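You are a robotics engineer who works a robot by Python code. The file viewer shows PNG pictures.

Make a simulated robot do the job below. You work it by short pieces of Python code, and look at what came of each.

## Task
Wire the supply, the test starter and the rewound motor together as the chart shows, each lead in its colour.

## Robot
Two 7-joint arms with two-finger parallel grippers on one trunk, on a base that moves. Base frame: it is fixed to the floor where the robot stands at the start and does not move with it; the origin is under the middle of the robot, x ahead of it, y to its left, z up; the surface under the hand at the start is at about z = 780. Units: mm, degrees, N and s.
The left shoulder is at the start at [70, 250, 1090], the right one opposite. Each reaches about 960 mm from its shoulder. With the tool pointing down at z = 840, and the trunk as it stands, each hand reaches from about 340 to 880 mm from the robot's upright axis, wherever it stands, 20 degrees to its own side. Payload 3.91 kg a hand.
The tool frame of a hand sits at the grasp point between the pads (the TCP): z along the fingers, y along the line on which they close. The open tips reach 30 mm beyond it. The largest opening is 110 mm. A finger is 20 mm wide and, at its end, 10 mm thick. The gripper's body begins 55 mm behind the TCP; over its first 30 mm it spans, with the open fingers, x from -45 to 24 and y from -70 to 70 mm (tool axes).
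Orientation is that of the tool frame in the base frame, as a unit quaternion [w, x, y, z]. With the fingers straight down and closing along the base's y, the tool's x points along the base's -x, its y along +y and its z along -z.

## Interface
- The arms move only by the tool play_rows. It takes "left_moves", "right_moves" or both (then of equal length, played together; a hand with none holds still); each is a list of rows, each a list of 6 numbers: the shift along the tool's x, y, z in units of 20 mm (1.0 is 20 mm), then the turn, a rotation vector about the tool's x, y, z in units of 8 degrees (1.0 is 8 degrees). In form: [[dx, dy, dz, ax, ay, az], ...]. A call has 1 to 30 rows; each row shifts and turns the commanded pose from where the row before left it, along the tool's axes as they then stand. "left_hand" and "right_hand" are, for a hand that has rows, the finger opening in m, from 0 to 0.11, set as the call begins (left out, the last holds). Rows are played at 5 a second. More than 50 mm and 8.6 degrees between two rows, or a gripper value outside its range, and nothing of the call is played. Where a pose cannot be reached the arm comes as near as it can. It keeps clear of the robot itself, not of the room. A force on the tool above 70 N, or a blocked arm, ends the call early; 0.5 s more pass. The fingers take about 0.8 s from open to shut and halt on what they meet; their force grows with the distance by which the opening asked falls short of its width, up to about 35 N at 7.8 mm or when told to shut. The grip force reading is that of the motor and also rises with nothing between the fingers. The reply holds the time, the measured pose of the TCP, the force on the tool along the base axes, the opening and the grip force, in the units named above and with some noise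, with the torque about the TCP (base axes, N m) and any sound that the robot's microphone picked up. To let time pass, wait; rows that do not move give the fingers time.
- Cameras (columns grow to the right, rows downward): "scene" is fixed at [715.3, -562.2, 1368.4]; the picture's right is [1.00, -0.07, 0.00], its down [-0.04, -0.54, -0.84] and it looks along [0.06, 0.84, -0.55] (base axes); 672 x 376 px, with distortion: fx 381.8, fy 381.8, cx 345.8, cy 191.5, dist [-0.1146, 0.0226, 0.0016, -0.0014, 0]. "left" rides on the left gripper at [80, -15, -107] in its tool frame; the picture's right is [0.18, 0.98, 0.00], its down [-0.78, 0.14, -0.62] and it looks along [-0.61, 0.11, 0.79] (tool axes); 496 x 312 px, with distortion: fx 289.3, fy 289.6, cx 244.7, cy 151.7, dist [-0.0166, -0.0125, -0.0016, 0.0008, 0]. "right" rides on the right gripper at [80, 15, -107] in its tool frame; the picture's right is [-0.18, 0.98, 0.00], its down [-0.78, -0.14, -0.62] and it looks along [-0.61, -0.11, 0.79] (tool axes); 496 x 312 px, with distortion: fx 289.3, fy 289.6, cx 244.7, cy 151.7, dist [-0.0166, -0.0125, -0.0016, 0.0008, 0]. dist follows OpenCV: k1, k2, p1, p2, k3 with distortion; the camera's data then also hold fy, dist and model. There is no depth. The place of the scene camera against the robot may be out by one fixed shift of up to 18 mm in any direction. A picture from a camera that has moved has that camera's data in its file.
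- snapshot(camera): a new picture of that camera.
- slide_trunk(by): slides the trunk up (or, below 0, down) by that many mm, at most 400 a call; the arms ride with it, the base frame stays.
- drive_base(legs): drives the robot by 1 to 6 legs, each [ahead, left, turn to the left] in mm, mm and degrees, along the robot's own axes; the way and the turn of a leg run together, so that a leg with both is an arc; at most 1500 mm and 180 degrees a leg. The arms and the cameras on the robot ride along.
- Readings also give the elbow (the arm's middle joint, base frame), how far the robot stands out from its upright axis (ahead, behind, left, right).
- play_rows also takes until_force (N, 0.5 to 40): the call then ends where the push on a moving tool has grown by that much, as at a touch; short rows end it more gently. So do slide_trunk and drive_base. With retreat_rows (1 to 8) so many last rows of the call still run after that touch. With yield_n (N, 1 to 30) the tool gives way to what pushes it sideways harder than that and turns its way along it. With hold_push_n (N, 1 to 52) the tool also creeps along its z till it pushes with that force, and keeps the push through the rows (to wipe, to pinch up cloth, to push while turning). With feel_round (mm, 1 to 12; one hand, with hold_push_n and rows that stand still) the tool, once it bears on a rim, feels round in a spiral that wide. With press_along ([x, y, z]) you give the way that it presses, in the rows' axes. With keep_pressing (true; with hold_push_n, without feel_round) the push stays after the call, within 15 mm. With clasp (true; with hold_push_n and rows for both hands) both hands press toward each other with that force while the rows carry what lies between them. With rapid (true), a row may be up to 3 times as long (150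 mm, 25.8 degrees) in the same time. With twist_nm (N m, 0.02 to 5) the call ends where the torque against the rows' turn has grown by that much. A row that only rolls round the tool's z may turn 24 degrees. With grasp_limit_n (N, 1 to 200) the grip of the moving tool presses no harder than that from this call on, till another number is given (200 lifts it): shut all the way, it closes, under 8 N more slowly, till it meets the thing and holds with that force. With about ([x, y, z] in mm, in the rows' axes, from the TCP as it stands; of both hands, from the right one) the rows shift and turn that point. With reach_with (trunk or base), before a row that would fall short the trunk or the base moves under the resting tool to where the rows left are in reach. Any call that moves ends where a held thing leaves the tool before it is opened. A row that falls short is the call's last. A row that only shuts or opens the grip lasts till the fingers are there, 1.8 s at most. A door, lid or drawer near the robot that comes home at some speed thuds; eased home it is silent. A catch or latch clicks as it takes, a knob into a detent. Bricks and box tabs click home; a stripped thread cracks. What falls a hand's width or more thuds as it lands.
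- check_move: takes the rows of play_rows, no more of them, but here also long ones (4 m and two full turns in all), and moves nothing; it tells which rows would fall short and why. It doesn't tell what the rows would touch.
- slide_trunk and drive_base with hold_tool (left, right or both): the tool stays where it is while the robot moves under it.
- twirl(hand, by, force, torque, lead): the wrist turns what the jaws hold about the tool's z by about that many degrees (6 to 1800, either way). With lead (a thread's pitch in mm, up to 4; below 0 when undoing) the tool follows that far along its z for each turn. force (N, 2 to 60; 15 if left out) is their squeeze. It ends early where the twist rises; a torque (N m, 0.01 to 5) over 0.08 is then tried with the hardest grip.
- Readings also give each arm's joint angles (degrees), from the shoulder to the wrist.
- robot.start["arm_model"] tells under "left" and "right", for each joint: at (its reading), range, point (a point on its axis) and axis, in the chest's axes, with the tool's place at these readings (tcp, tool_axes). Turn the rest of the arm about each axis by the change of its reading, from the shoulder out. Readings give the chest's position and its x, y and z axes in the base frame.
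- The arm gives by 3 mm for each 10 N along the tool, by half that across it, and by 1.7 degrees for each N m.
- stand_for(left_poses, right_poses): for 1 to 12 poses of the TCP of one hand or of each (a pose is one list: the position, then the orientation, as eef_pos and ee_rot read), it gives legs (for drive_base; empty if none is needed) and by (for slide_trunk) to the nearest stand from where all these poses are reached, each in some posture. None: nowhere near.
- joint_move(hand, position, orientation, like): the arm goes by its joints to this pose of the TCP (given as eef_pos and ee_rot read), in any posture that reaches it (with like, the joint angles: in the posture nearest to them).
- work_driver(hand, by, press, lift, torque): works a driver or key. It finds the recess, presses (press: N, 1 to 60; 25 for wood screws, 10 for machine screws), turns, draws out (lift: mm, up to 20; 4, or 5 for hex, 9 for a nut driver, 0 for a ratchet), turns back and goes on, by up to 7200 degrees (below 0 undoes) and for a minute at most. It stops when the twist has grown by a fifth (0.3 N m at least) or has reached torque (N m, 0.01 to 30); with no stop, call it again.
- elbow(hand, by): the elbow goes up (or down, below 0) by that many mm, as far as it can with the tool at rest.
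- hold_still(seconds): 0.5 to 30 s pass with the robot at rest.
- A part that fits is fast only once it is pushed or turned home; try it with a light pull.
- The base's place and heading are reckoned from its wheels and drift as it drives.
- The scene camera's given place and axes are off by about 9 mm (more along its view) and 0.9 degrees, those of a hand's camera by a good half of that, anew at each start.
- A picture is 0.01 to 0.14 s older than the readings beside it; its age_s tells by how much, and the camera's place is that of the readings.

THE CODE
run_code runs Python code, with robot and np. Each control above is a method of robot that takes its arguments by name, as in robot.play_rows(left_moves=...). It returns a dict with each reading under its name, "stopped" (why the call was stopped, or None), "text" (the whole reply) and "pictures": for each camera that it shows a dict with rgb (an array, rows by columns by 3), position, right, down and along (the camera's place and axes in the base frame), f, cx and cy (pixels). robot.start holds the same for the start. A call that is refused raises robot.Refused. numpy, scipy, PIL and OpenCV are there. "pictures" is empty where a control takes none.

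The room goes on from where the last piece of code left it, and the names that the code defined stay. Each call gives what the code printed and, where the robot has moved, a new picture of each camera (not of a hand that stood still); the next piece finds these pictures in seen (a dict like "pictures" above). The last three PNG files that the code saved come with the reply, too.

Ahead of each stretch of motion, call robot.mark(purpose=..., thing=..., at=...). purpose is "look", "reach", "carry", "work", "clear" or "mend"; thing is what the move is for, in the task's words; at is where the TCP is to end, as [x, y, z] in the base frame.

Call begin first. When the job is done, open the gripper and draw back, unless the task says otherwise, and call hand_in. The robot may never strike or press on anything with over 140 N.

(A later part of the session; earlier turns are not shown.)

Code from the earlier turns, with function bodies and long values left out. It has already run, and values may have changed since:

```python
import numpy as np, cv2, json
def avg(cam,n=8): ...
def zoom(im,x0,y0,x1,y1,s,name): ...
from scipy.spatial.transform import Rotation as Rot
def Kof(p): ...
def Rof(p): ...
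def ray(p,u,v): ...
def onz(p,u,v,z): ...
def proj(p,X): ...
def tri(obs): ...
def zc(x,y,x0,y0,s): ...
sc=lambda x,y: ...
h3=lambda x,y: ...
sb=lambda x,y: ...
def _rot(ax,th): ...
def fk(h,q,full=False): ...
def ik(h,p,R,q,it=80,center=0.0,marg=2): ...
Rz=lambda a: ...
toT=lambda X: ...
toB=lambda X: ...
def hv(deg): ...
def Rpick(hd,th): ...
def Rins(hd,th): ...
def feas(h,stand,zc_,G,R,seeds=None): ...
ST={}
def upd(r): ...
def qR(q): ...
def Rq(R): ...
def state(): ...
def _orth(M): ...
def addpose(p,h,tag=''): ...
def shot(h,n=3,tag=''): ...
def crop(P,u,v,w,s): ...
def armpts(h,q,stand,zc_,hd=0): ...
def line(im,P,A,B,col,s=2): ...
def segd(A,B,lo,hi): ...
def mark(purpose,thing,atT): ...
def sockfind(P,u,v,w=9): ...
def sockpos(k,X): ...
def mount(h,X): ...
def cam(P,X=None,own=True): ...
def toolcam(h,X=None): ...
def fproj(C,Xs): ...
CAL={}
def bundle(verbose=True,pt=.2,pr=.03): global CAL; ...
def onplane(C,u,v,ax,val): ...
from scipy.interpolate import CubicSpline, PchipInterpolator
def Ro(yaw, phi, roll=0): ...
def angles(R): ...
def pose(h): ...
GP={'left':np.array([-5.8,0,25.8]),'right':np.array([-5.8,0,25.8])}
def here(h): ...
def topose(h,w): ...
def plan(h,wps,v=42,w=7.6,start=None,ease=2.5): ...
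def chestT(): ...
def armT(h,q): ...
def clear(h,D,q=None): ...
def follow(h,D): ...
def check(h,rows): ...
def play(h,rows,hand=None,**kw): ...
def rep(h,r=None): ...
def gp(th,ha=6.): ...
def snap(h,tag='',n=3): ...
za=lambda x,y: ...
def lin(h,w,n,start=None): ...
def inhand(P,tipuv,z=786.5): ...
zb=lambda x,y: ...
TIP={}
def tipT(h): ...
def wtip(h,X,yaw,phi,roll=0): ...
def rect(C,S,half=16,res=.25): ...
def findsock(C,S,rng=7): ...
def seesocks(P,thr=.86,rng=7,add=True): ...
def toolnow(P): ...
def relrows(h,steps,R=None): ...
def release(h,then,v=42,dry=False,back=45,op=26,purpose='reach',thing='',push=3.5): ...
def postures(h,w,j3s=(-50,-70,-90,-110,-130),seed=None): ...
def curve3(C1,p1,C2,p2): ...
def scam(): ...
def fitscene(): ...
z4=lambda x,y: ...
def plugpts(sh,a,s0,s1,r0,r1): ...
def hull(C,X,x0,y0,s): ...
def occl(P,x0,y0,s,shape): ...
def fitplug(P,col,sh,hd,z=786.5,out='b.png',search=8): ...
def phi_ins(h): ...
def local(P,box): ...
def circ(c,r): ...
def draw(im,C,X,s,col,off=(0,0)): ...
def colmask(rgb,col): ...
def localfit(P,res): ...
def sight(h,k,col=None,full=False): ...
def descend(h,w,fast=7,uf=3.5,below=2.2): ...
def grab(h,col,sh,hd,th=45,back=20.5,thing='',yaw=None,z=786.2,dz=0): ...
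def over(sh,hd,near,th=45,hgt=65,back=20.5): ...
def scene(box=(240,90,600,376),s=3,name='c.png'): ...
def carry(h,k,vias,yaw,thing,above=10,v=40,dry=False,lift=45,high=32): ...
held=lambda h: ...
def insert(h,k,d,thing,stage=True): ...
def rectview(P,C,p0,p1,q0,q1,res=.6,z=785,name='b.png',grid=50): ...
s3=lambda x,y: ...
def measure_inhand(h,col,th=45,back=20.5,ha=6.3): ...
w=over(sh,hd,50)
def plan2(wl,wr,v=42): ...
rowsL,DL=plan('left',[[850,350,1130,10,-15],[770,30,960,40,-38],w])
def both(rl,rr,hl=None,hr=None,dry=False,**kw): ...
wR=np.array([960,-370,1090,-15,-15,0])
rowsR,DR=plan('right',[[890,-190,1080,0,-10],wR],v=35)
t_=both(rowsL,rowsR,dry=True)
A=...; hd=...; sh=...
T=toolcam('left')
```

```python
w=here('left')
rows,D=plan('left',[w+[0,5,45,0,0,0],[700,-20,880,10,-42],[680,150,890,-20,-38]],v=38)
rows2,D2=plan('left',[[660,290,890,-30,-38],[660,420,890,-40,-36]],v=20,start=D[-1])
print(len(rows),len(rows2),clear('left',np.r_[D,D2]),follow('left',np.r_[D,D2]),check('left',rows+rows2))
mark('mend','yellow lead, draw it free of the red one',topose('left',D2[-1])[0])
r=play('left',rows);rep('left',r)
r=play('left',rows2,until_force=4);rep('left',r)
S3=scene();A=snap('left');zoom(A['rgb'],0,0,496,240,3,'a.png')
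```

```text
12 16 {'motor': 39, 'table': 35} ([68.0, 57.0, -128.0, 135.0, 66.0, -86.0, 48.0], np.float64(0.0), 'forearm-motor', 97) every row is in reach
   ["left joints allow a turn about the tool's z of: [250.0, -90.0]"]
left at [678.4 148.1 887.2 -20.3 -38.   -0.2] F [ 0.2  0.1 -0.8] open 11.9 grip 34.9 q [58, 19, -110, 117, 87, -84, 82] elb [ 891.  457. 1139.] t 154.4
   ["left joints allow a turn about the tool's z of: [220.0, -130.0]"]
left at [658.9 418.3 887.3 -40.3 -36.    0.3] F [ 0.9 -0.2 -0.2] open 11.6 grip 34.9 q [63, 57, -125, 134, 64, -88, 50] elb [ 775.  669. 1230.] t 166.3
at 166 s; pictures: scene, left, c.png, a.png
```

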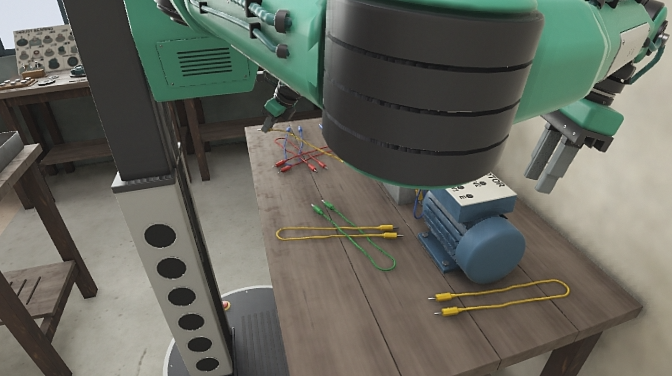

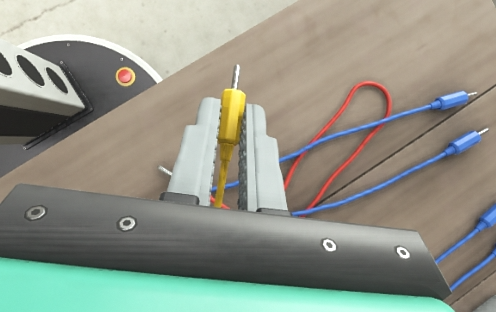

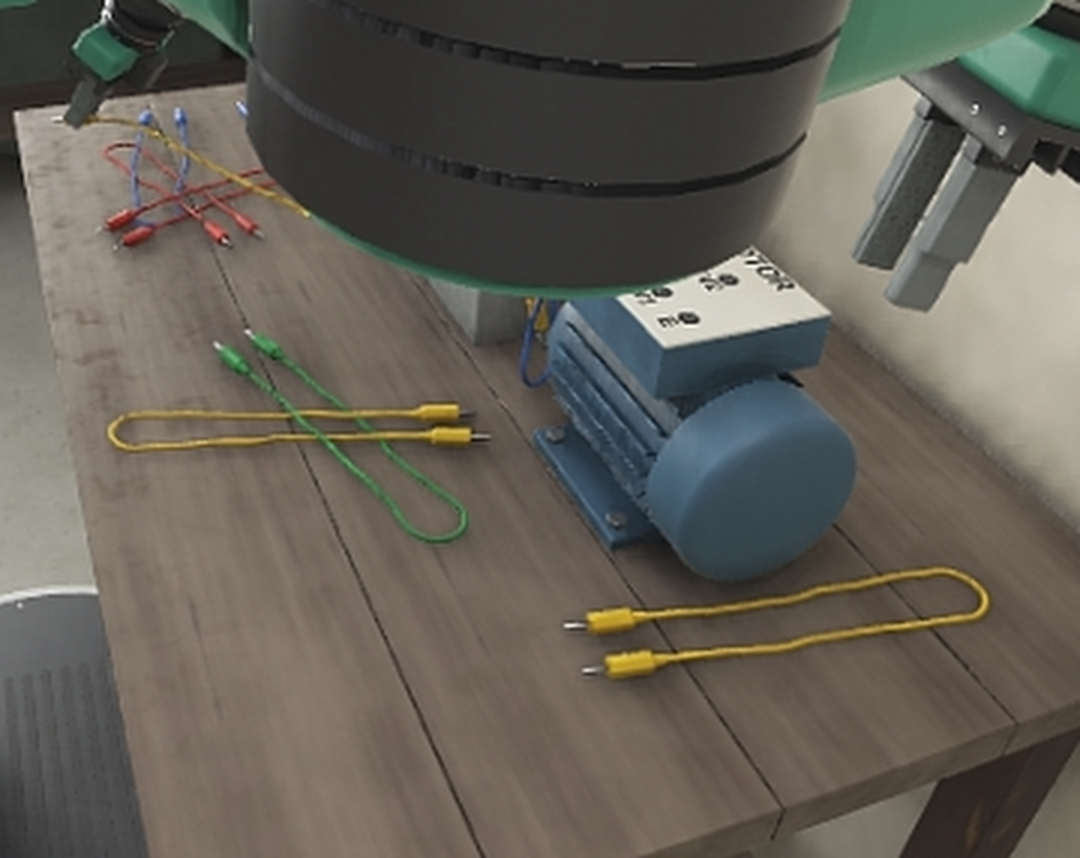

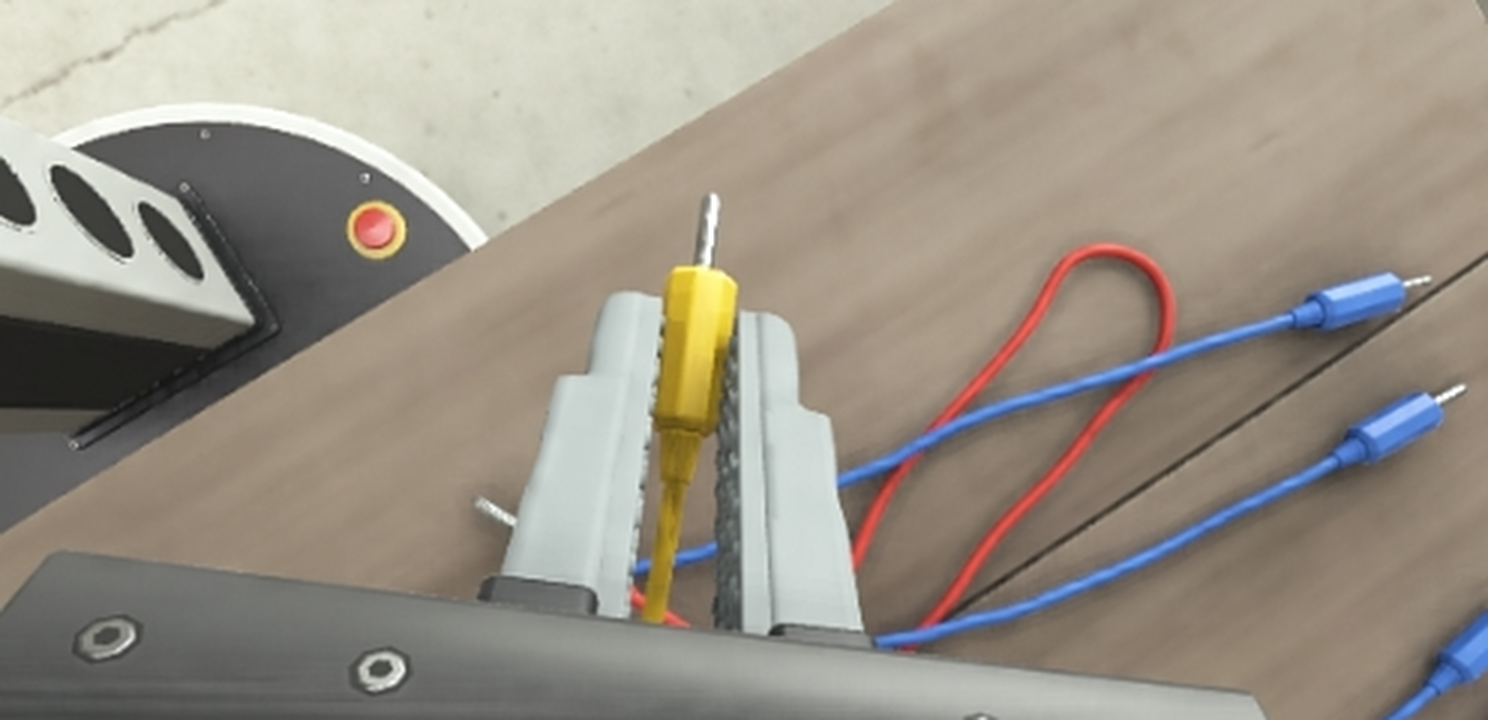

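```python
rows,D=plan('right',[[900,-200,1070,5,-12],[895,-55,1040,25,-10]],v=38);print(len(rows),clear('right',D),follow('right',D),check('right',rows))
mark('reach','yellow lead, second plug',topose('right',D[-1])[0])
r=play('right',rows);rep('right',r)
S3=scene((260,110,520,260),4);A=snap('right');zoom(A['rgb'],0,0,496,240,3,'a.png')
```

```text
11 {} ([67.0, 40.0, -80.0, 125.0, 81.0, -101.0, 57.0], np.float64(0.0), 'forearm-motor', 289) every row is in reach
   ["right joints allow a turn about the tool's z of: [110.0, -230.0]"]
right at [ 895.5  -54.  1037.4   24.7  -10.3   -0.1] F [-0.1 -0.3  0.2] open 26.3 grip 0.1 q [66, 40, -79, 125, 80, -102, 58] elb [ 845. -402. 1217.] t 169.6
at 170 s; pictures: scene, right, c.png, a.png
```

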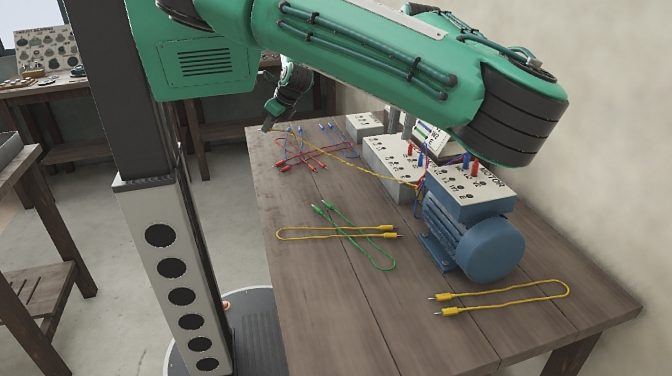

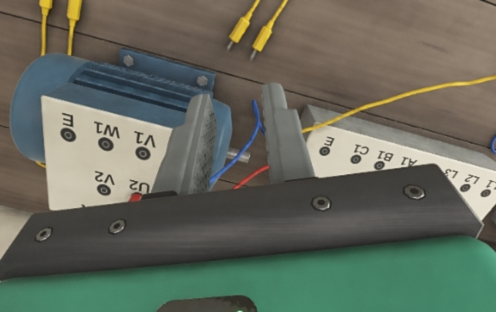

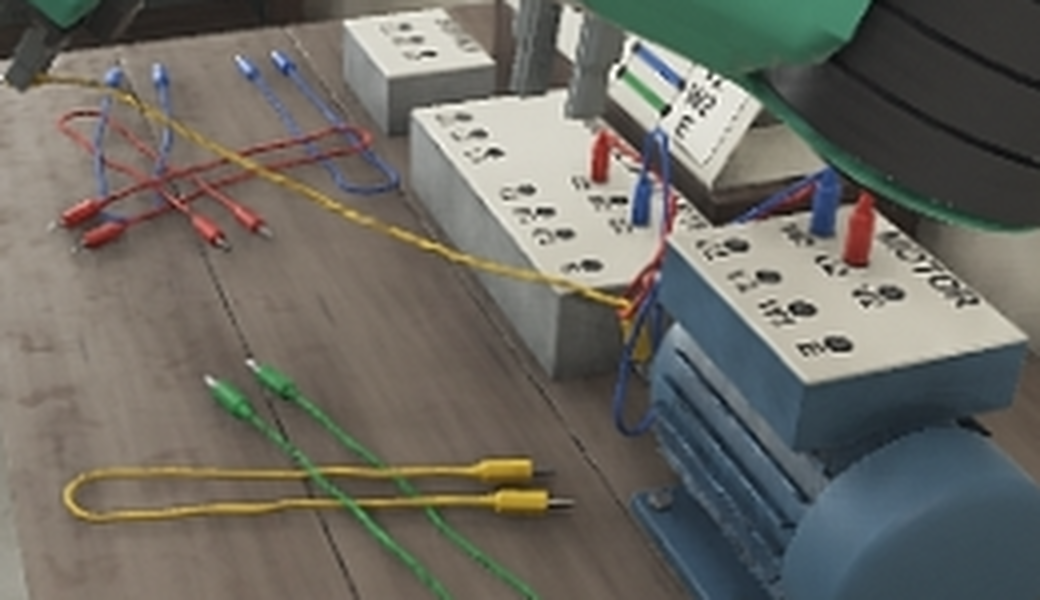

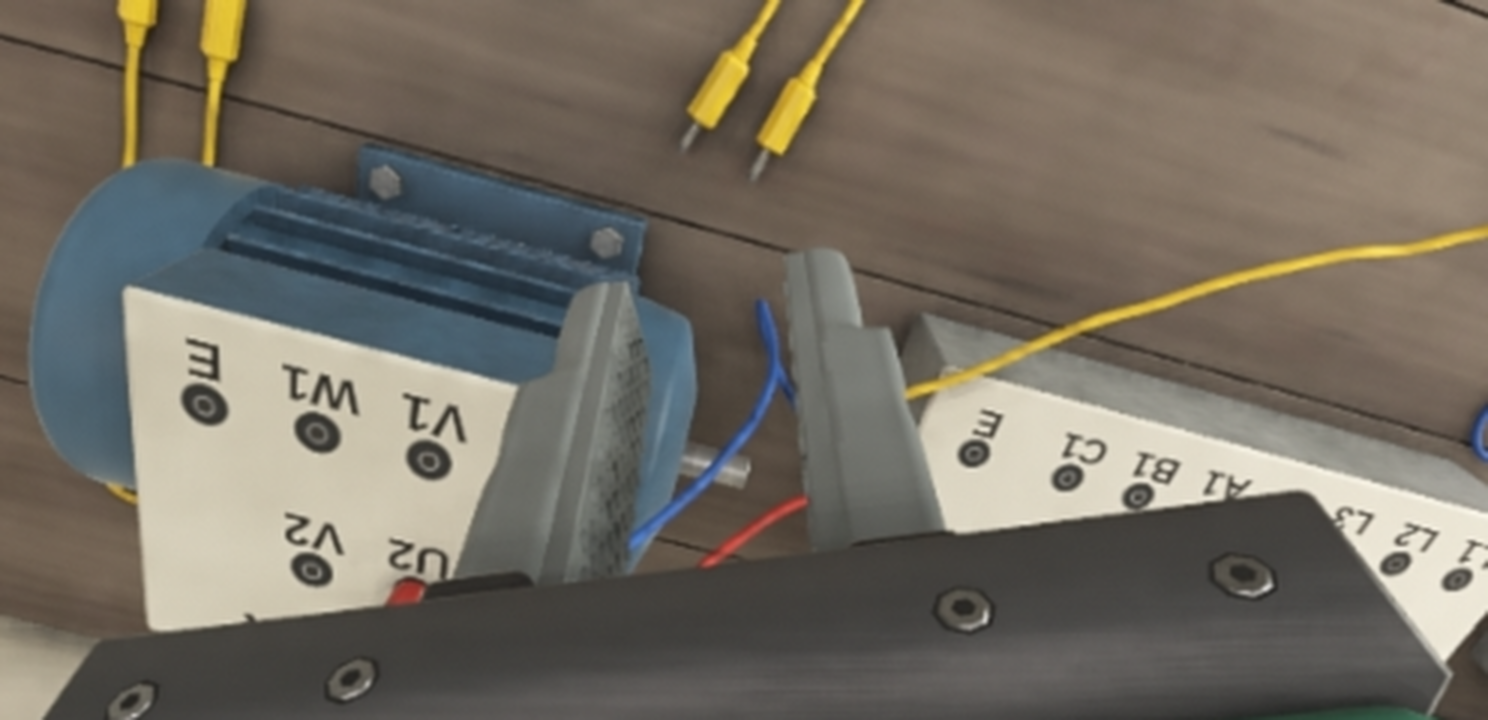

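```python
rows,D=plan('left',[[625,460,845,-42,-36],[605,520,835,-45,-36]],v=20);print(len(rows),clear('left',D),follow('left',D),check('left',rows))
mark('mend','yellow lead, draw it free of the red one',topose('left',D[-1])[0])
r=play('left',rows,until_force=4);rep('left',r)
S3=scene((260,110,520,260),4);A=snap('right');zoom(A['rgb'],0,0,496,240,3,'a.png')
```

```text
9 {} ([60.0, 69.0, -135.0, 130.0, 47.0, -79.0, 36.0], np.float64(0.0), 'forearm-motor', 468) every row is in reach
   ["left joints allow a turn about the tool's z of: [210.0, -140.0]"]
left at [605.9 518.8 835.  -44.8 -35.6  -0.1] F [0.4 0.4 0.3] open 11.6 grip 35.1 q [49, 72, -123, 130, 45, -82, 34] elb [ 668.  720. 1244.] t 176.0
at 176 s; pictures: scene, left, c.png, a.png
```

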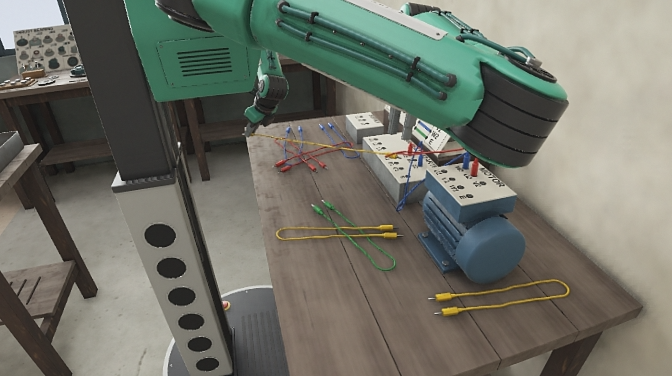

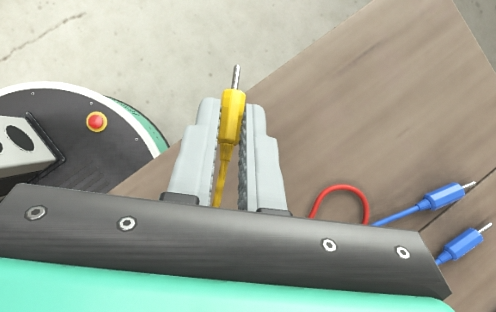

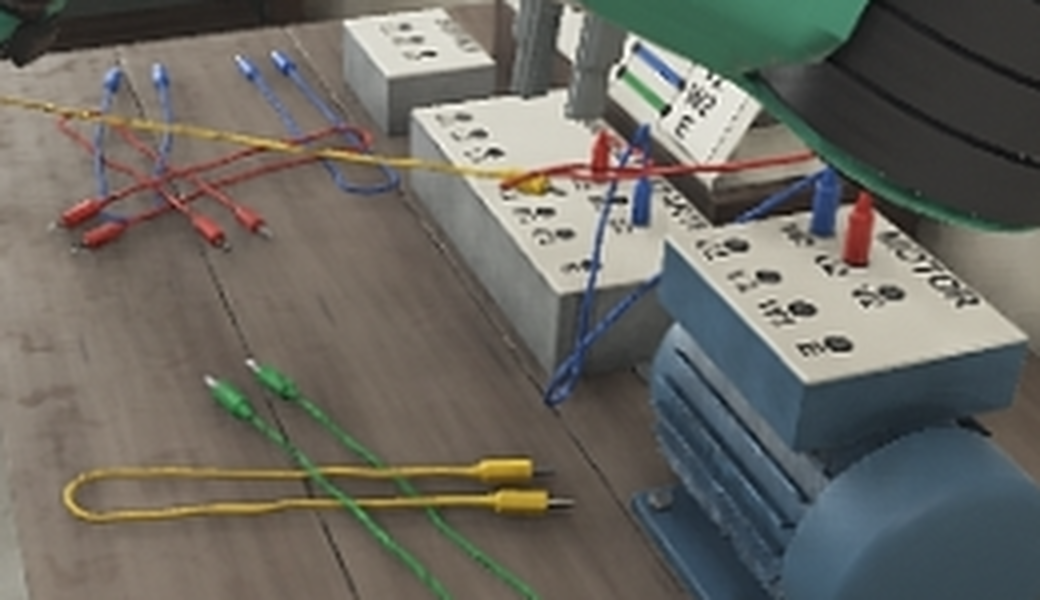

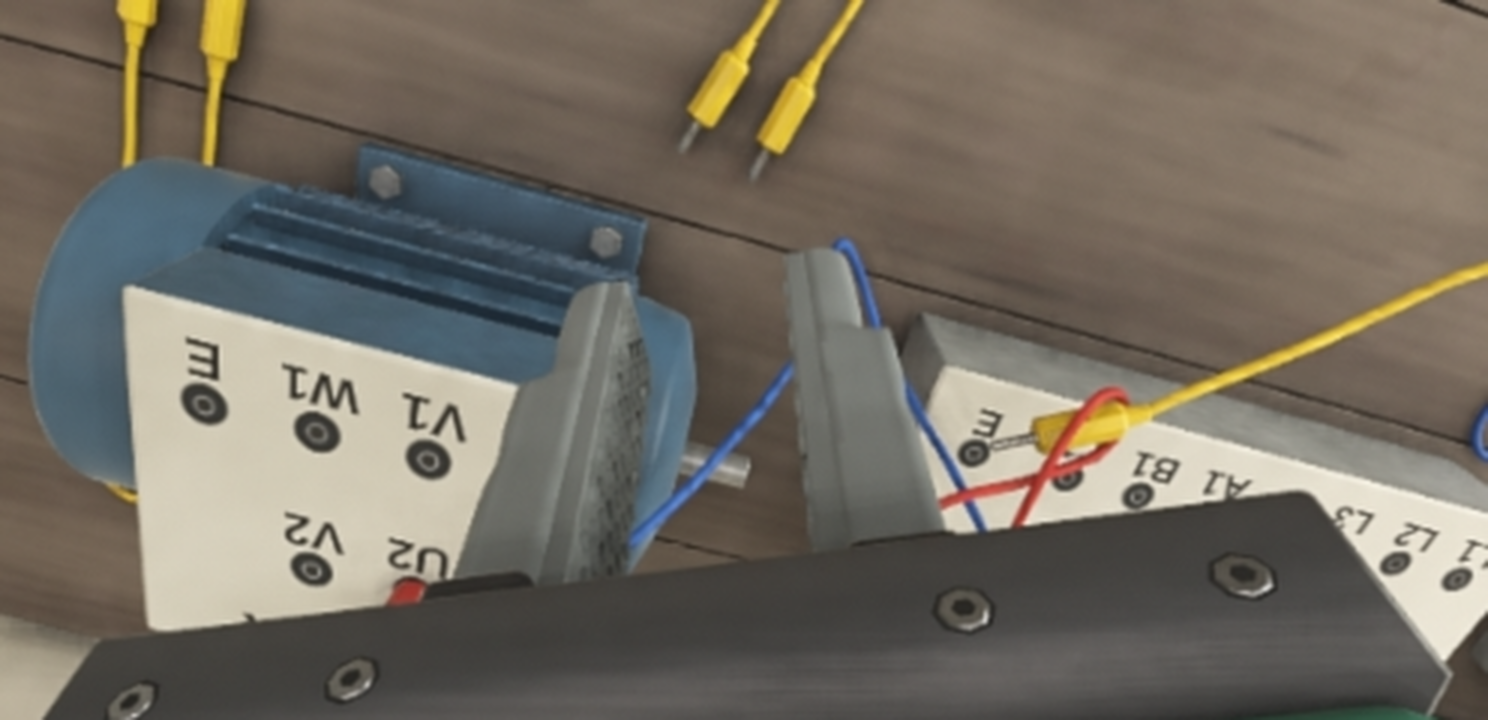

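```python
rows,D=plan('left',[[580,550,845,-45,-36]],v=14);print(len(rows),clear('left',D),follow('left',D),check('left',rows))
mark('mend','yellow lead, draw it free of the red one',topose('left',D[-1])[0])
r=play('left',rows,until_force=3);rep('left',r)
S3=scene((260,110,520,260),4);A=snap('right');zoom(A['rgb'],220,40,496,200,5,'a.png')
```

```text
5 {} ([49.0, 79.0, -125.0, 131.0, 42.0, -80.0, 30.0], np.float64(0.0), 'forearm-motor', 568) every row is in reach
   ["left joints allow a turn about the tool's z of: [200.0, -140.0]", 'heard: thud']
left at [579.  549.5 844.5 -44.9 -36.2  -0.1] F [ 0.5 -1.1 -0.3] open 11.6 grip 35.8 q [48, 78, -124, 131, 42, -80, 31] elb [ 636.  734. 1270.] t 178.1
at 179 s; pictures: scene, left, c.png, a.png
```

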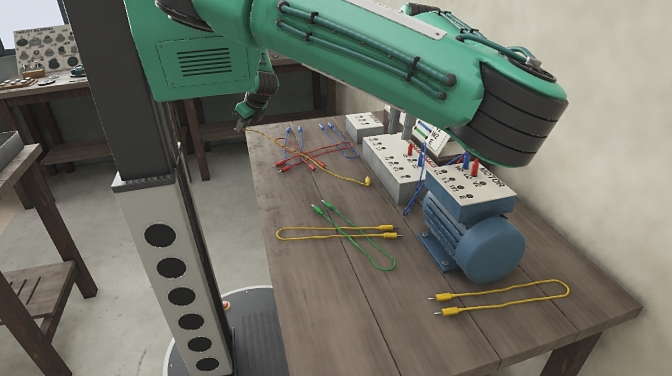

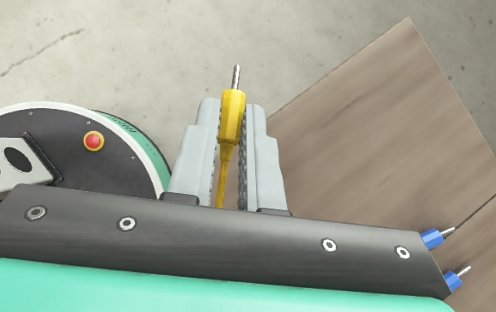

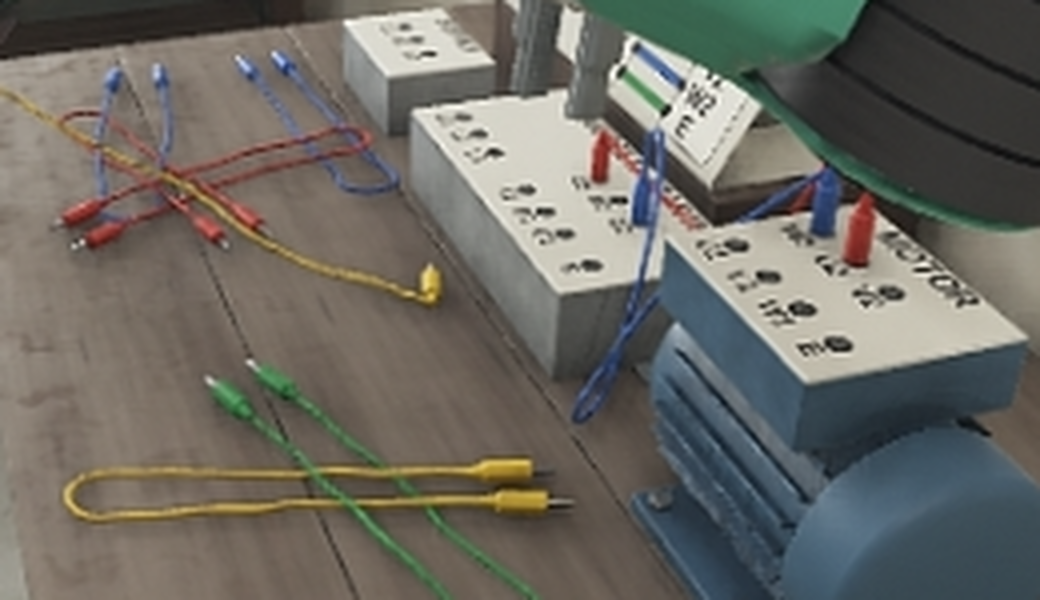

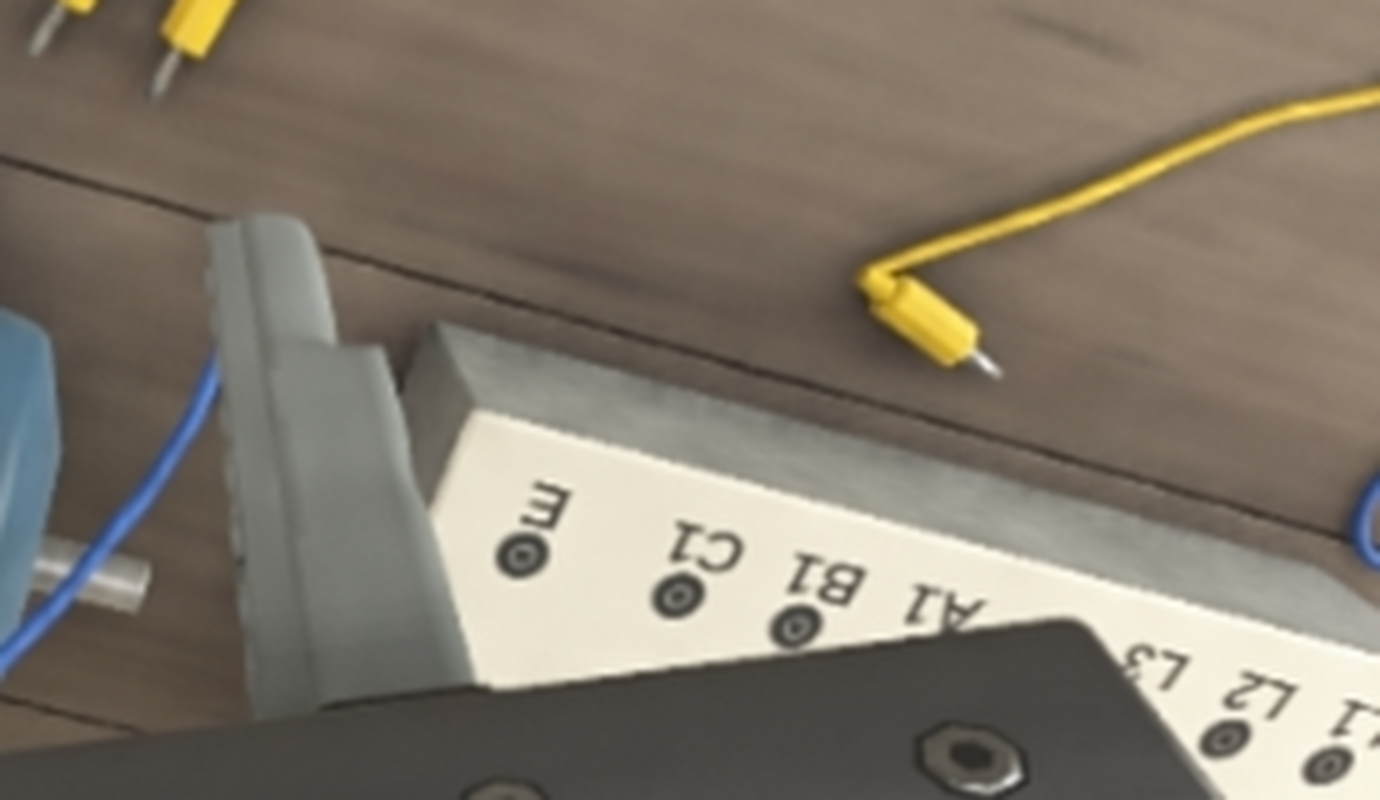

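```python
_=seesocks(A);C=cam(A);z5=lambda x,y: zc(x,y,220,40,5)
tip=onz(C,*z5(1000,375),786.5);hg=onz(C,*z5(870,278),786.5);d=tip-hg;hd=np.degrees(np.arctan2(d[1],d[0]));print(tip,hg,hd,np.linalg.norm(d))
sh,hd,_=fitplug(A,'yellow',tip-16*hv(hd),hd,search=4)
w=over(sh,hd,-100,hgt=55);rows,D=plan('right',[[870,90,950,-60,-32],w]);print(w,len(rows),clear('right',np.r_[D,[w-[0,0,55,0,0,0]]]),follow('right',D),check('right',rows))
postures('right',w-[0,0,55,0,0,0],(-70,-100))
```

```text
B1 [378.63, 164.8] 0.88 [-0.3  0.5];  C1 [355.12, 158.73] 0.97 [-0.2  0.5];  E [323.9, 150.69] 0.95 [-0.1  0.3];  L1 [485.05, 192.68] 0.96 [-0.1  0.9];  L2 [464.54, 187.37] 0.96 [-0.   0.9];  V1 [142.12, 152.78] 0.97 [-0.2  0.3];  W1 [105.06, 143.63] 0.98 [-0.2  0.3];  mE [67.4, 134.3] 0.97 [-0.2  0.4];  V2 [103.24, 189.41] 0.97 [-0.1  0.2];
[920.6 210.2 786.5] [904.8 159.9 786.5] 72.46424577148866 52.69021161254416
plug shoulder [916.8 192.7 786.5] heading 67.3 fit 0.94
[ 907.7  171.   841.  -112.7  -45.     0. ] 21 {'starter': 16, 'table': 35} ([14.0, 21.0, -58.0, 107.0, 30.0, -52.0, 170.0], np.float64(0.2), 'forearm-motor', 133) every row is in reach
   [ 20.  23. -70.  99.  29. -40. 178.] 0.2 [ 692. -297.  995.] 136
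   [  44.   25. -100.   99.   16.  -30.  215.] 0.2 [ 809. -310. 1074.] 115
at 179 s; pictures: scene, b.png
```

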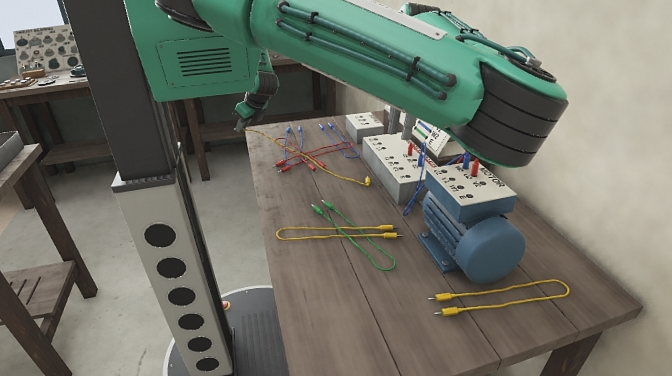

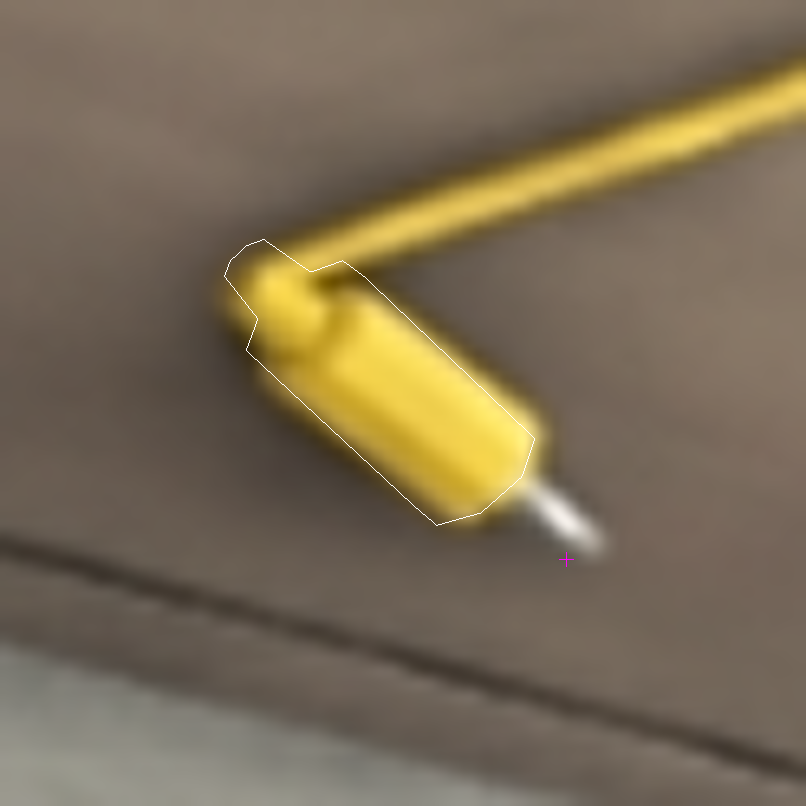

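```python
rowsL,DL=plan('left',[[552,630,835,-50,-36]],v=13);print(len(rowsL),clear('left',DL),follow('left',DL))
rowsR,DR=plan('right',[[860,100,1010,75,-22],[850,215,940,130,-38]],v=40);print(len(rowsR),clear('right',DR),follow('right',DR))
t_=both(rowsL,rowsR,dry=True);print(t_)
for wq in ([865,235,786,165,-45],[865,235,786,140,-45],[865,235,786,190,-45]):postures('right',np.array(wq),(-60,-90),seed=[40,0,-80,80,0,-70,-80])
```

```text
9 {} ([47.0, 88.0, -127.0, 126.0, 34.0, -72.0, 18.0], np.float64(0.0), 'forearm-motor', 606)
17 {} ([73.0, -20.0, -115.0, 92.0, 65.0, -110.0, -13.0], np.float64(0.2), 'forearm-motor', 249)
every row is in reach
   [  -5.  -13.  -60.   82.  -54.  -79. -102.] 0.2 [537. -47. 958.] 371
   [ 21.  -6. -90.  82. -22. -98. -79.] 0.2 [704. -95. 976.] 248
   [  1. -21. -60.  69. -53. -96. -80.] 0.2 [578.   5. 977.] 365
   [  25.  -15.  -90.   69.  -12. -110.  -59.] 0.2 [720. -35. 998.] 238
   [  -6.   -4.  -60.   92.  -43.  -64. -123.] 0.2 [ 529. -109.  947.] 343
   [ 21.   3. -90.  92. -23. -81. -97.] 0.2 [ 703. -160.  971.] 246
at 179 s; pictures: scene
```

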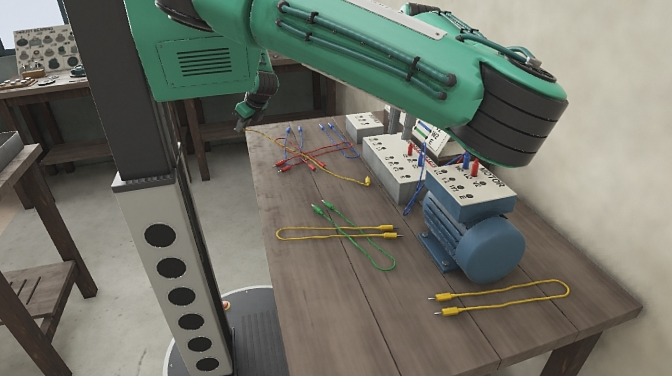

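```python
mark('mend','yellow lead, draw the loose plug clear of the starter',topose('left',DL[-1])[0])
r=play('left',rowsL);rep('left',r)
A=snap('right');zoom(A['rgb'],220,20,496,200,5,'a.png');_=rectview(A,cam(A),760,980,100,400,res=.3,z=786,grid=20)
```

```text
["left joints allow a turn about the tool's z of: [190.0, -150.0]"]
left at [552.9 628.1 836.8 -50.1 -35.8  -0.1] F [0.1 0.1 0.1] open 11.6 grip 34.8 q [45, 88, -126, 126, 33, -71, 19] elb [ 583.  744. 1314.] t 181.7
at 182 s; pictures: scene, left, a.png, b.png
```

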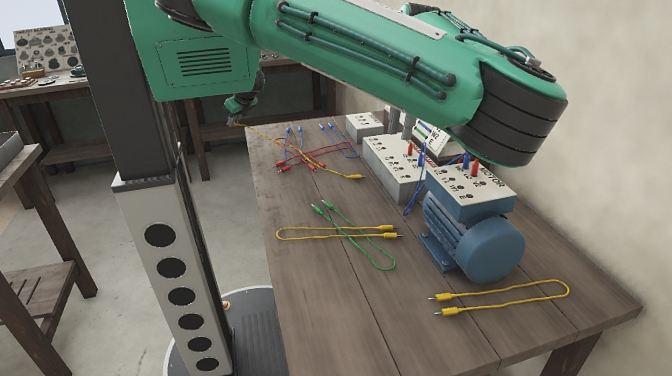

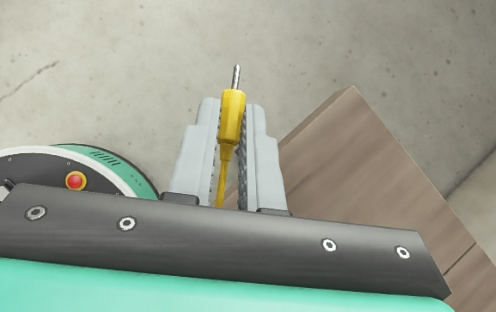

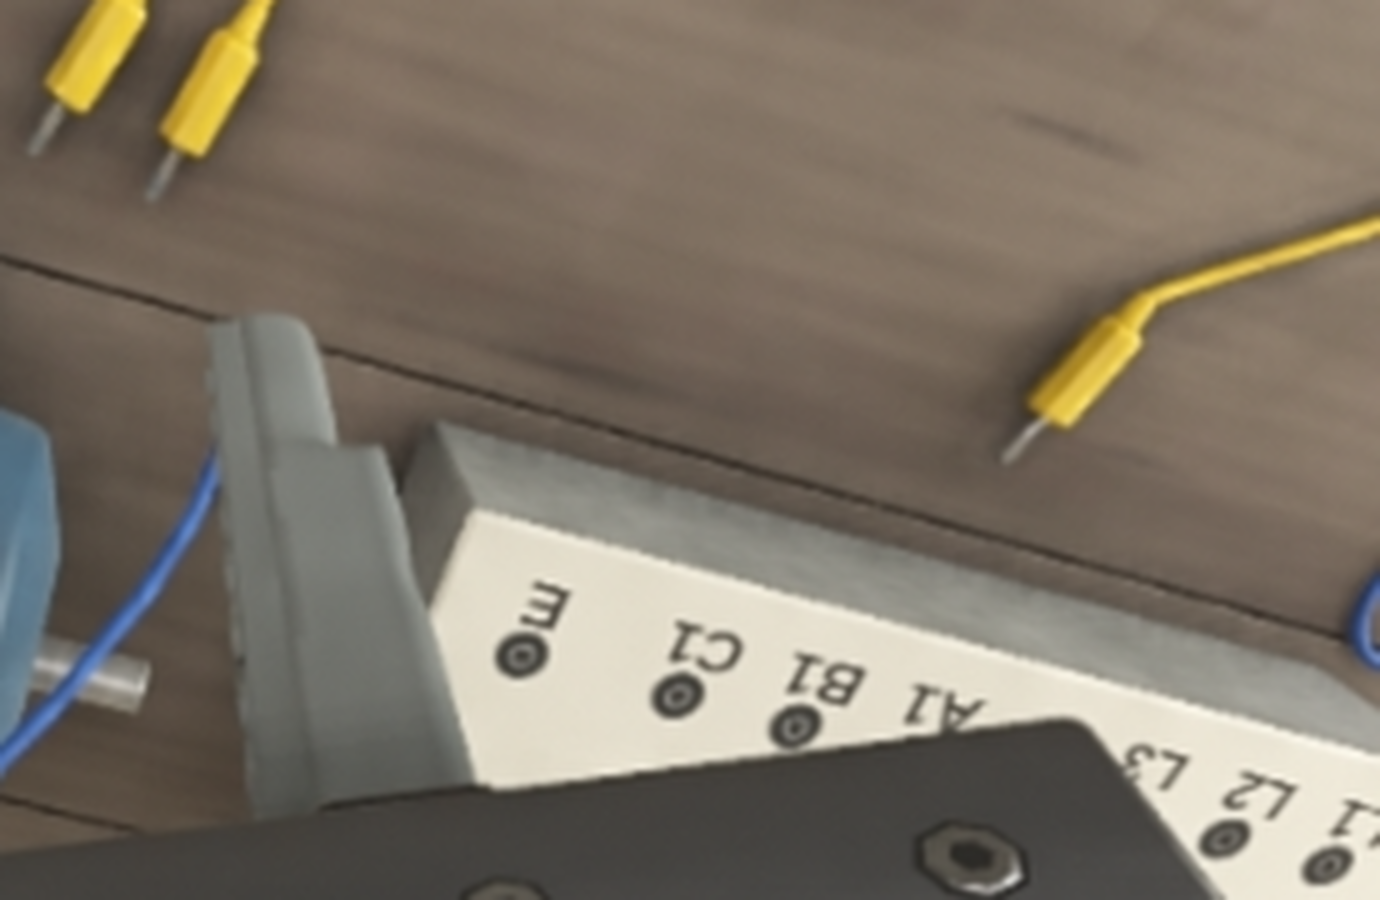

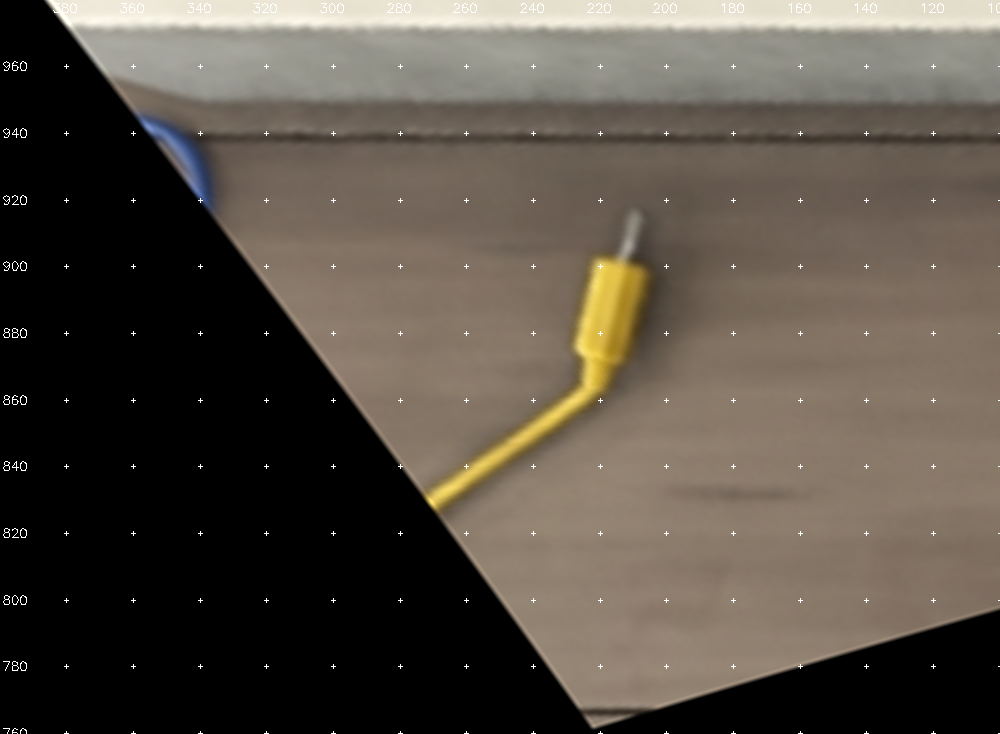

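```python
sh,hd,_=fitplug(A,'yellow',(900,213),-13,search=4,out=None)
w=over(sh,hd,150,hgt=55);rows,D=plan('right',[[860,90,990,80,-22],[872,195,900,145,-40],w]);print(w,len(rows),clear('right',np.r_[D,[w-[0,0,55,0,0,0]]]),follow('right',D));t_=check('right',rows);print(t_)
if 'fall short' not in t_:
    mark('reach','yellow lead, second plug',topose('right',w)[0])
    r=play('right',rows);rep('right',r);A=snap('right');sh,hd,_=fitplug(A,'yellow',sh,hd,search=5)
```

```text
plug shoulder [901.  212.  786.5] heading -14.6 fit 0.95
[878.3 217.9 841.  165.4 -45.    0. ] 22 {'table': 35} ([70.0, -21.0, -133.0, 92.0, 40.0, -94.0, -32.0], np.float64(0.4), 'forearm-motor', 243)
every row is in reach
   ["right joints allow a turn about the tool's z of: [270.0, -30.0]"]
right at [878.5 220.6 842.1 165.4 -45.1  -0. ] F [ 0.1 -0.3  0.2] open 26.3 grip 0.0 q [66, -18, -130, 92, 35, -98, -35] elb [ 897.  -19. 1184.] t 189.1
plug shoulder [901.8 214.9 786.5] heading -14.4 fit 0.98
at 189 s; pictures: scene, right, b.png
```

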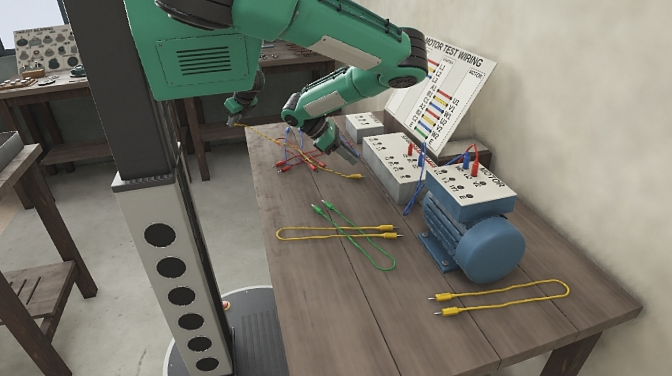

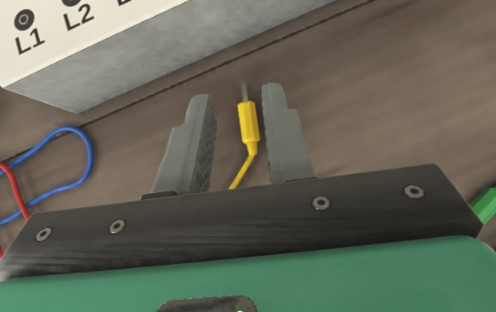

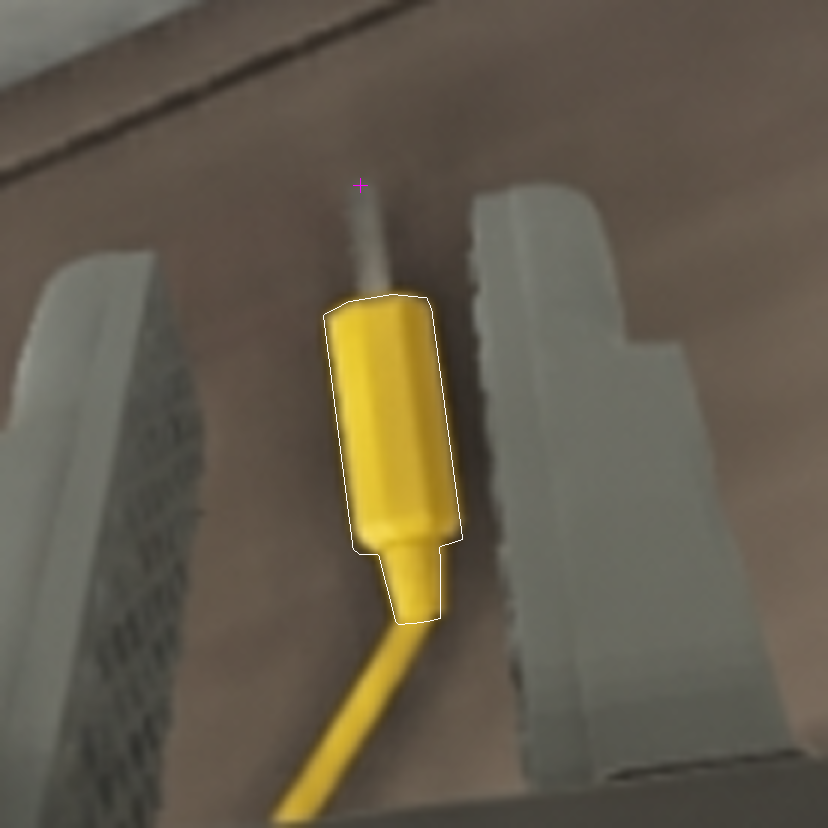

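```python
P=grab('right','yellow',sh,hd,thing='yellow lead, second plug')
def planboth(wl,wr,v=40,w=7.6,ease=2.5):
    W={h:np.array([here(h)]+[np.r_[x,np.zeros(6-len(x))] for x in wp],float) for h,wp in(('left',wl),('right',wr))}
    d=np.max([np.maximum(np.linalg.norm(np.diff(X[:,:3],axis=0),axis=1)/v,np.linalg.norm(np.diff(X[:,3:],axis=0),axis=1)/w) for X in W.values()],0)+1e-3
    s=np.r_[0,np.cumsum(d)];f={h:PchipInterpolator(s,W[h]) for h in W};ss=np.linspace(0,s[-1],400);cs=[]
    for h in W:
        PP=[topose(h,x) for x in f[h](ss)];cs.append([max(np.linalg.norm(b[0]-a[0])/v,np.degrees(np.arccos(np.clip((np.trace(a[1].T@b[1])-1)/2,-1,1)))/w) for a,b in zip(PP[:-1],PP[1:])])
    c=np.r_[0,np.cumsum(np.max(cs,0)+1e-9)];n=1
    while True:
        k=np.arange(n)+.5;sp=np.minimum(1,np.minimum(k/ease+.15,(n-k)/ease+.05))
        if sp.sum()>=c[-1]:break
        n+=1
    u=np.interp(np.r_[0,np.cumsum(sp)]/sp.sum()*c[-1],c,ss);out={}
    for h in W:
        D=f[h](u);PP=[topose(h,x) for x in D]
        out[h]=([[float(x) for x in np.r_[a[1].T@(b[0]-a[0])/20,np.degrees(Rot.from_matrix(a[1].T@b[1]).as_rotvec())/8]] for a,b in zip(PP[:-1],PP[1:])],D)
        print(h,n,clear(h,D),follow(h,D))
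    print('apart',np.linalg.norm(out['left'][1][:,:3]-out['right'][1][:,:3],axis=1).round(0).astype(int).tolist())
    print(both(out['left'][0],out['right'][0],dry=True));return out
def pre(h,k,above,yaw,dp=0): return wtip(h,sockpos(k,CAL)+[dp,0,above],yaw,phi_ins(h))
if P is not None and held('right'):
    wl0,wr0=here('left'),here('right')
    PB=planboth([wl0+[25,-25,30,0,0,0],[690,480,980,-30,-15],[880,290,1100,-10,25],pre('left','B2',190,-5,12),pre('left','B2',45,-5),pre('left','B2',10,-5)],
            [wr0+[0,0,45,0,0,0],[860,130,980,100,-15],[930,-70,1100,30,25],pre('right','V2',85,0,14),pre('right','V2',38,0),pre('right','V2',10,0)])
```

```text
no touch [881.4 217.2 786.9 165.4 -44.9  -0.2] [-0.1  0.4  0.1]
   ["right joints allow a turn about the tool's z of: [270.0, -70.0]"]
right at [881.7 216.8 786.6 165.4 -45.    0. ] F [ 0.6 -1.5  0.8] open 11.5 grip 35.5 q [52, -12, -123, 84, 18, -98, -47] elb [ 859.  -63. 1095.] t 192.6
plug shoulder [900.9 211.3 786.7] heading 342.9 fit 0.96
tip in tool [19.9  1.1 51. ] nominal [20.2  0.  51.4] axis [0.707, 0.043, 0.706] opening 11.5
left 34 {} ([61.0, 29.0, -106.0, 110.0, 8.0, -76.0, 99.0], np.float64(114.6), 'forearm-motor', 258)
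right 34 {'table': 35} ([27.0, 54.0, -53.0, 127.0, 14.0, -72.0, 64.0], np.float64(1.3), 'forearm-motor', 168)
apart [529, 518, 495, 464, 443, 431, 423, 417, 412, 407, 403, 397, 390, 383, 378, 375, 373, 372, 372, 372, 372, 370, 367, 362, 354, 344, 335, 326, 316, 313, 316, 321, 327, 329, 330]
left hand would fall short: row 10, 11, 12, 13, 14, 15, 16, 17, 18, 19, 20, 21 (row 10: joint 4 at its end (1 is at the shoulder); short by 15.0 mm and 3.0 degrees; another posture of the arm reaches the last pose; with reach_with the robot looks for a place from which the rows are in reach)
at 193 s; pictures: scene, right, b.png
```

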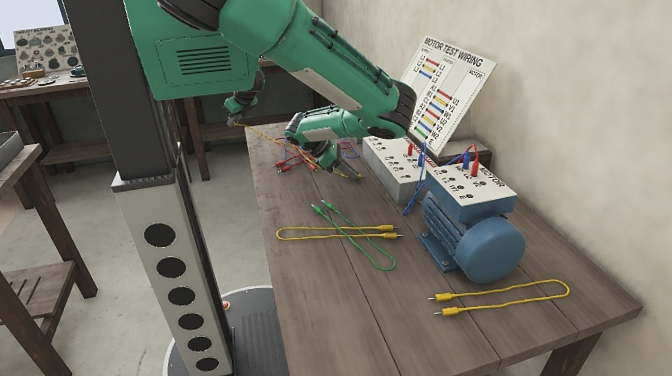

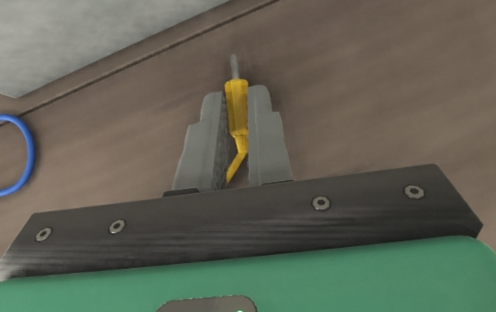

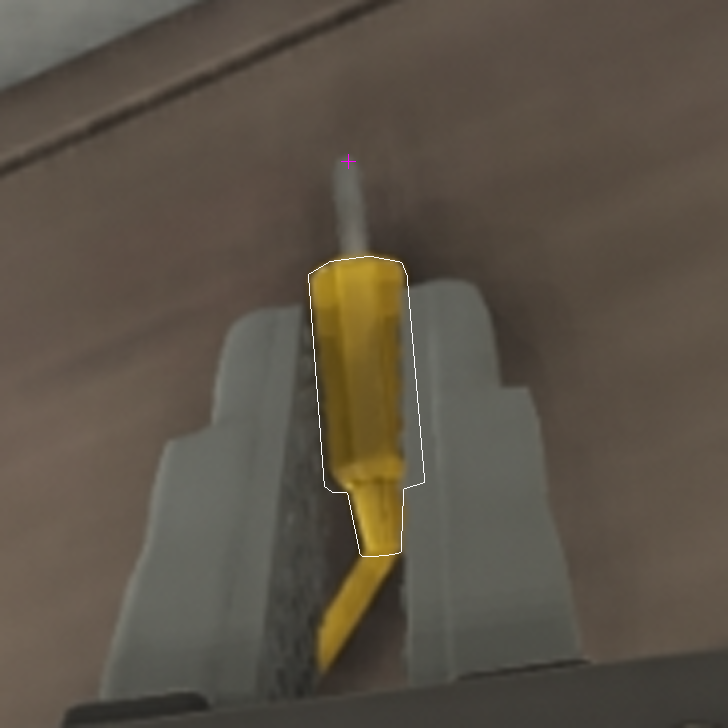

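```python
TIP['right'][1]=0.8
PB=planboth([wl0+[30,-25,20,0,0,0],[740,480,900,-35,-35],[920,280,1020,-12,0],pre('left','B2',165,-5,10),pre('left','B2',45,-5),pre('left','B2',10,-5)],
            [wr0+[0,0,45,0,0,0],[860,130,980,100,-15],[930,-70,1090,30,22],pre('right','V2',85,0,14),pre('right','V2',38,0),pre('right','V2',10,0)],w=8.2)
```

```text
left 32 {} ([59.0, 29.0, -104.0, 110.0, 7.0, -76.0, 97.0], np.float64(0.0), 'forearm-motor', 258)
right 32 {'table': 35} ([28.0, 54.0, -53.0, 127.0, 14.0, -72.0, 64.0], np.float64(1.4), 'forearm-motor', 168)
apart [529, 517, 491, 455, 431, 418, 409, 402, 397, 392, 387, 382, 375, 371, 368, 367, 367, 366, 366, 365, 363, 359, 352, 344, 337, 330, 322, 315, 318, 322, 328, 330, 330]
every row is in reach
at 193 s; pictures: scene
```

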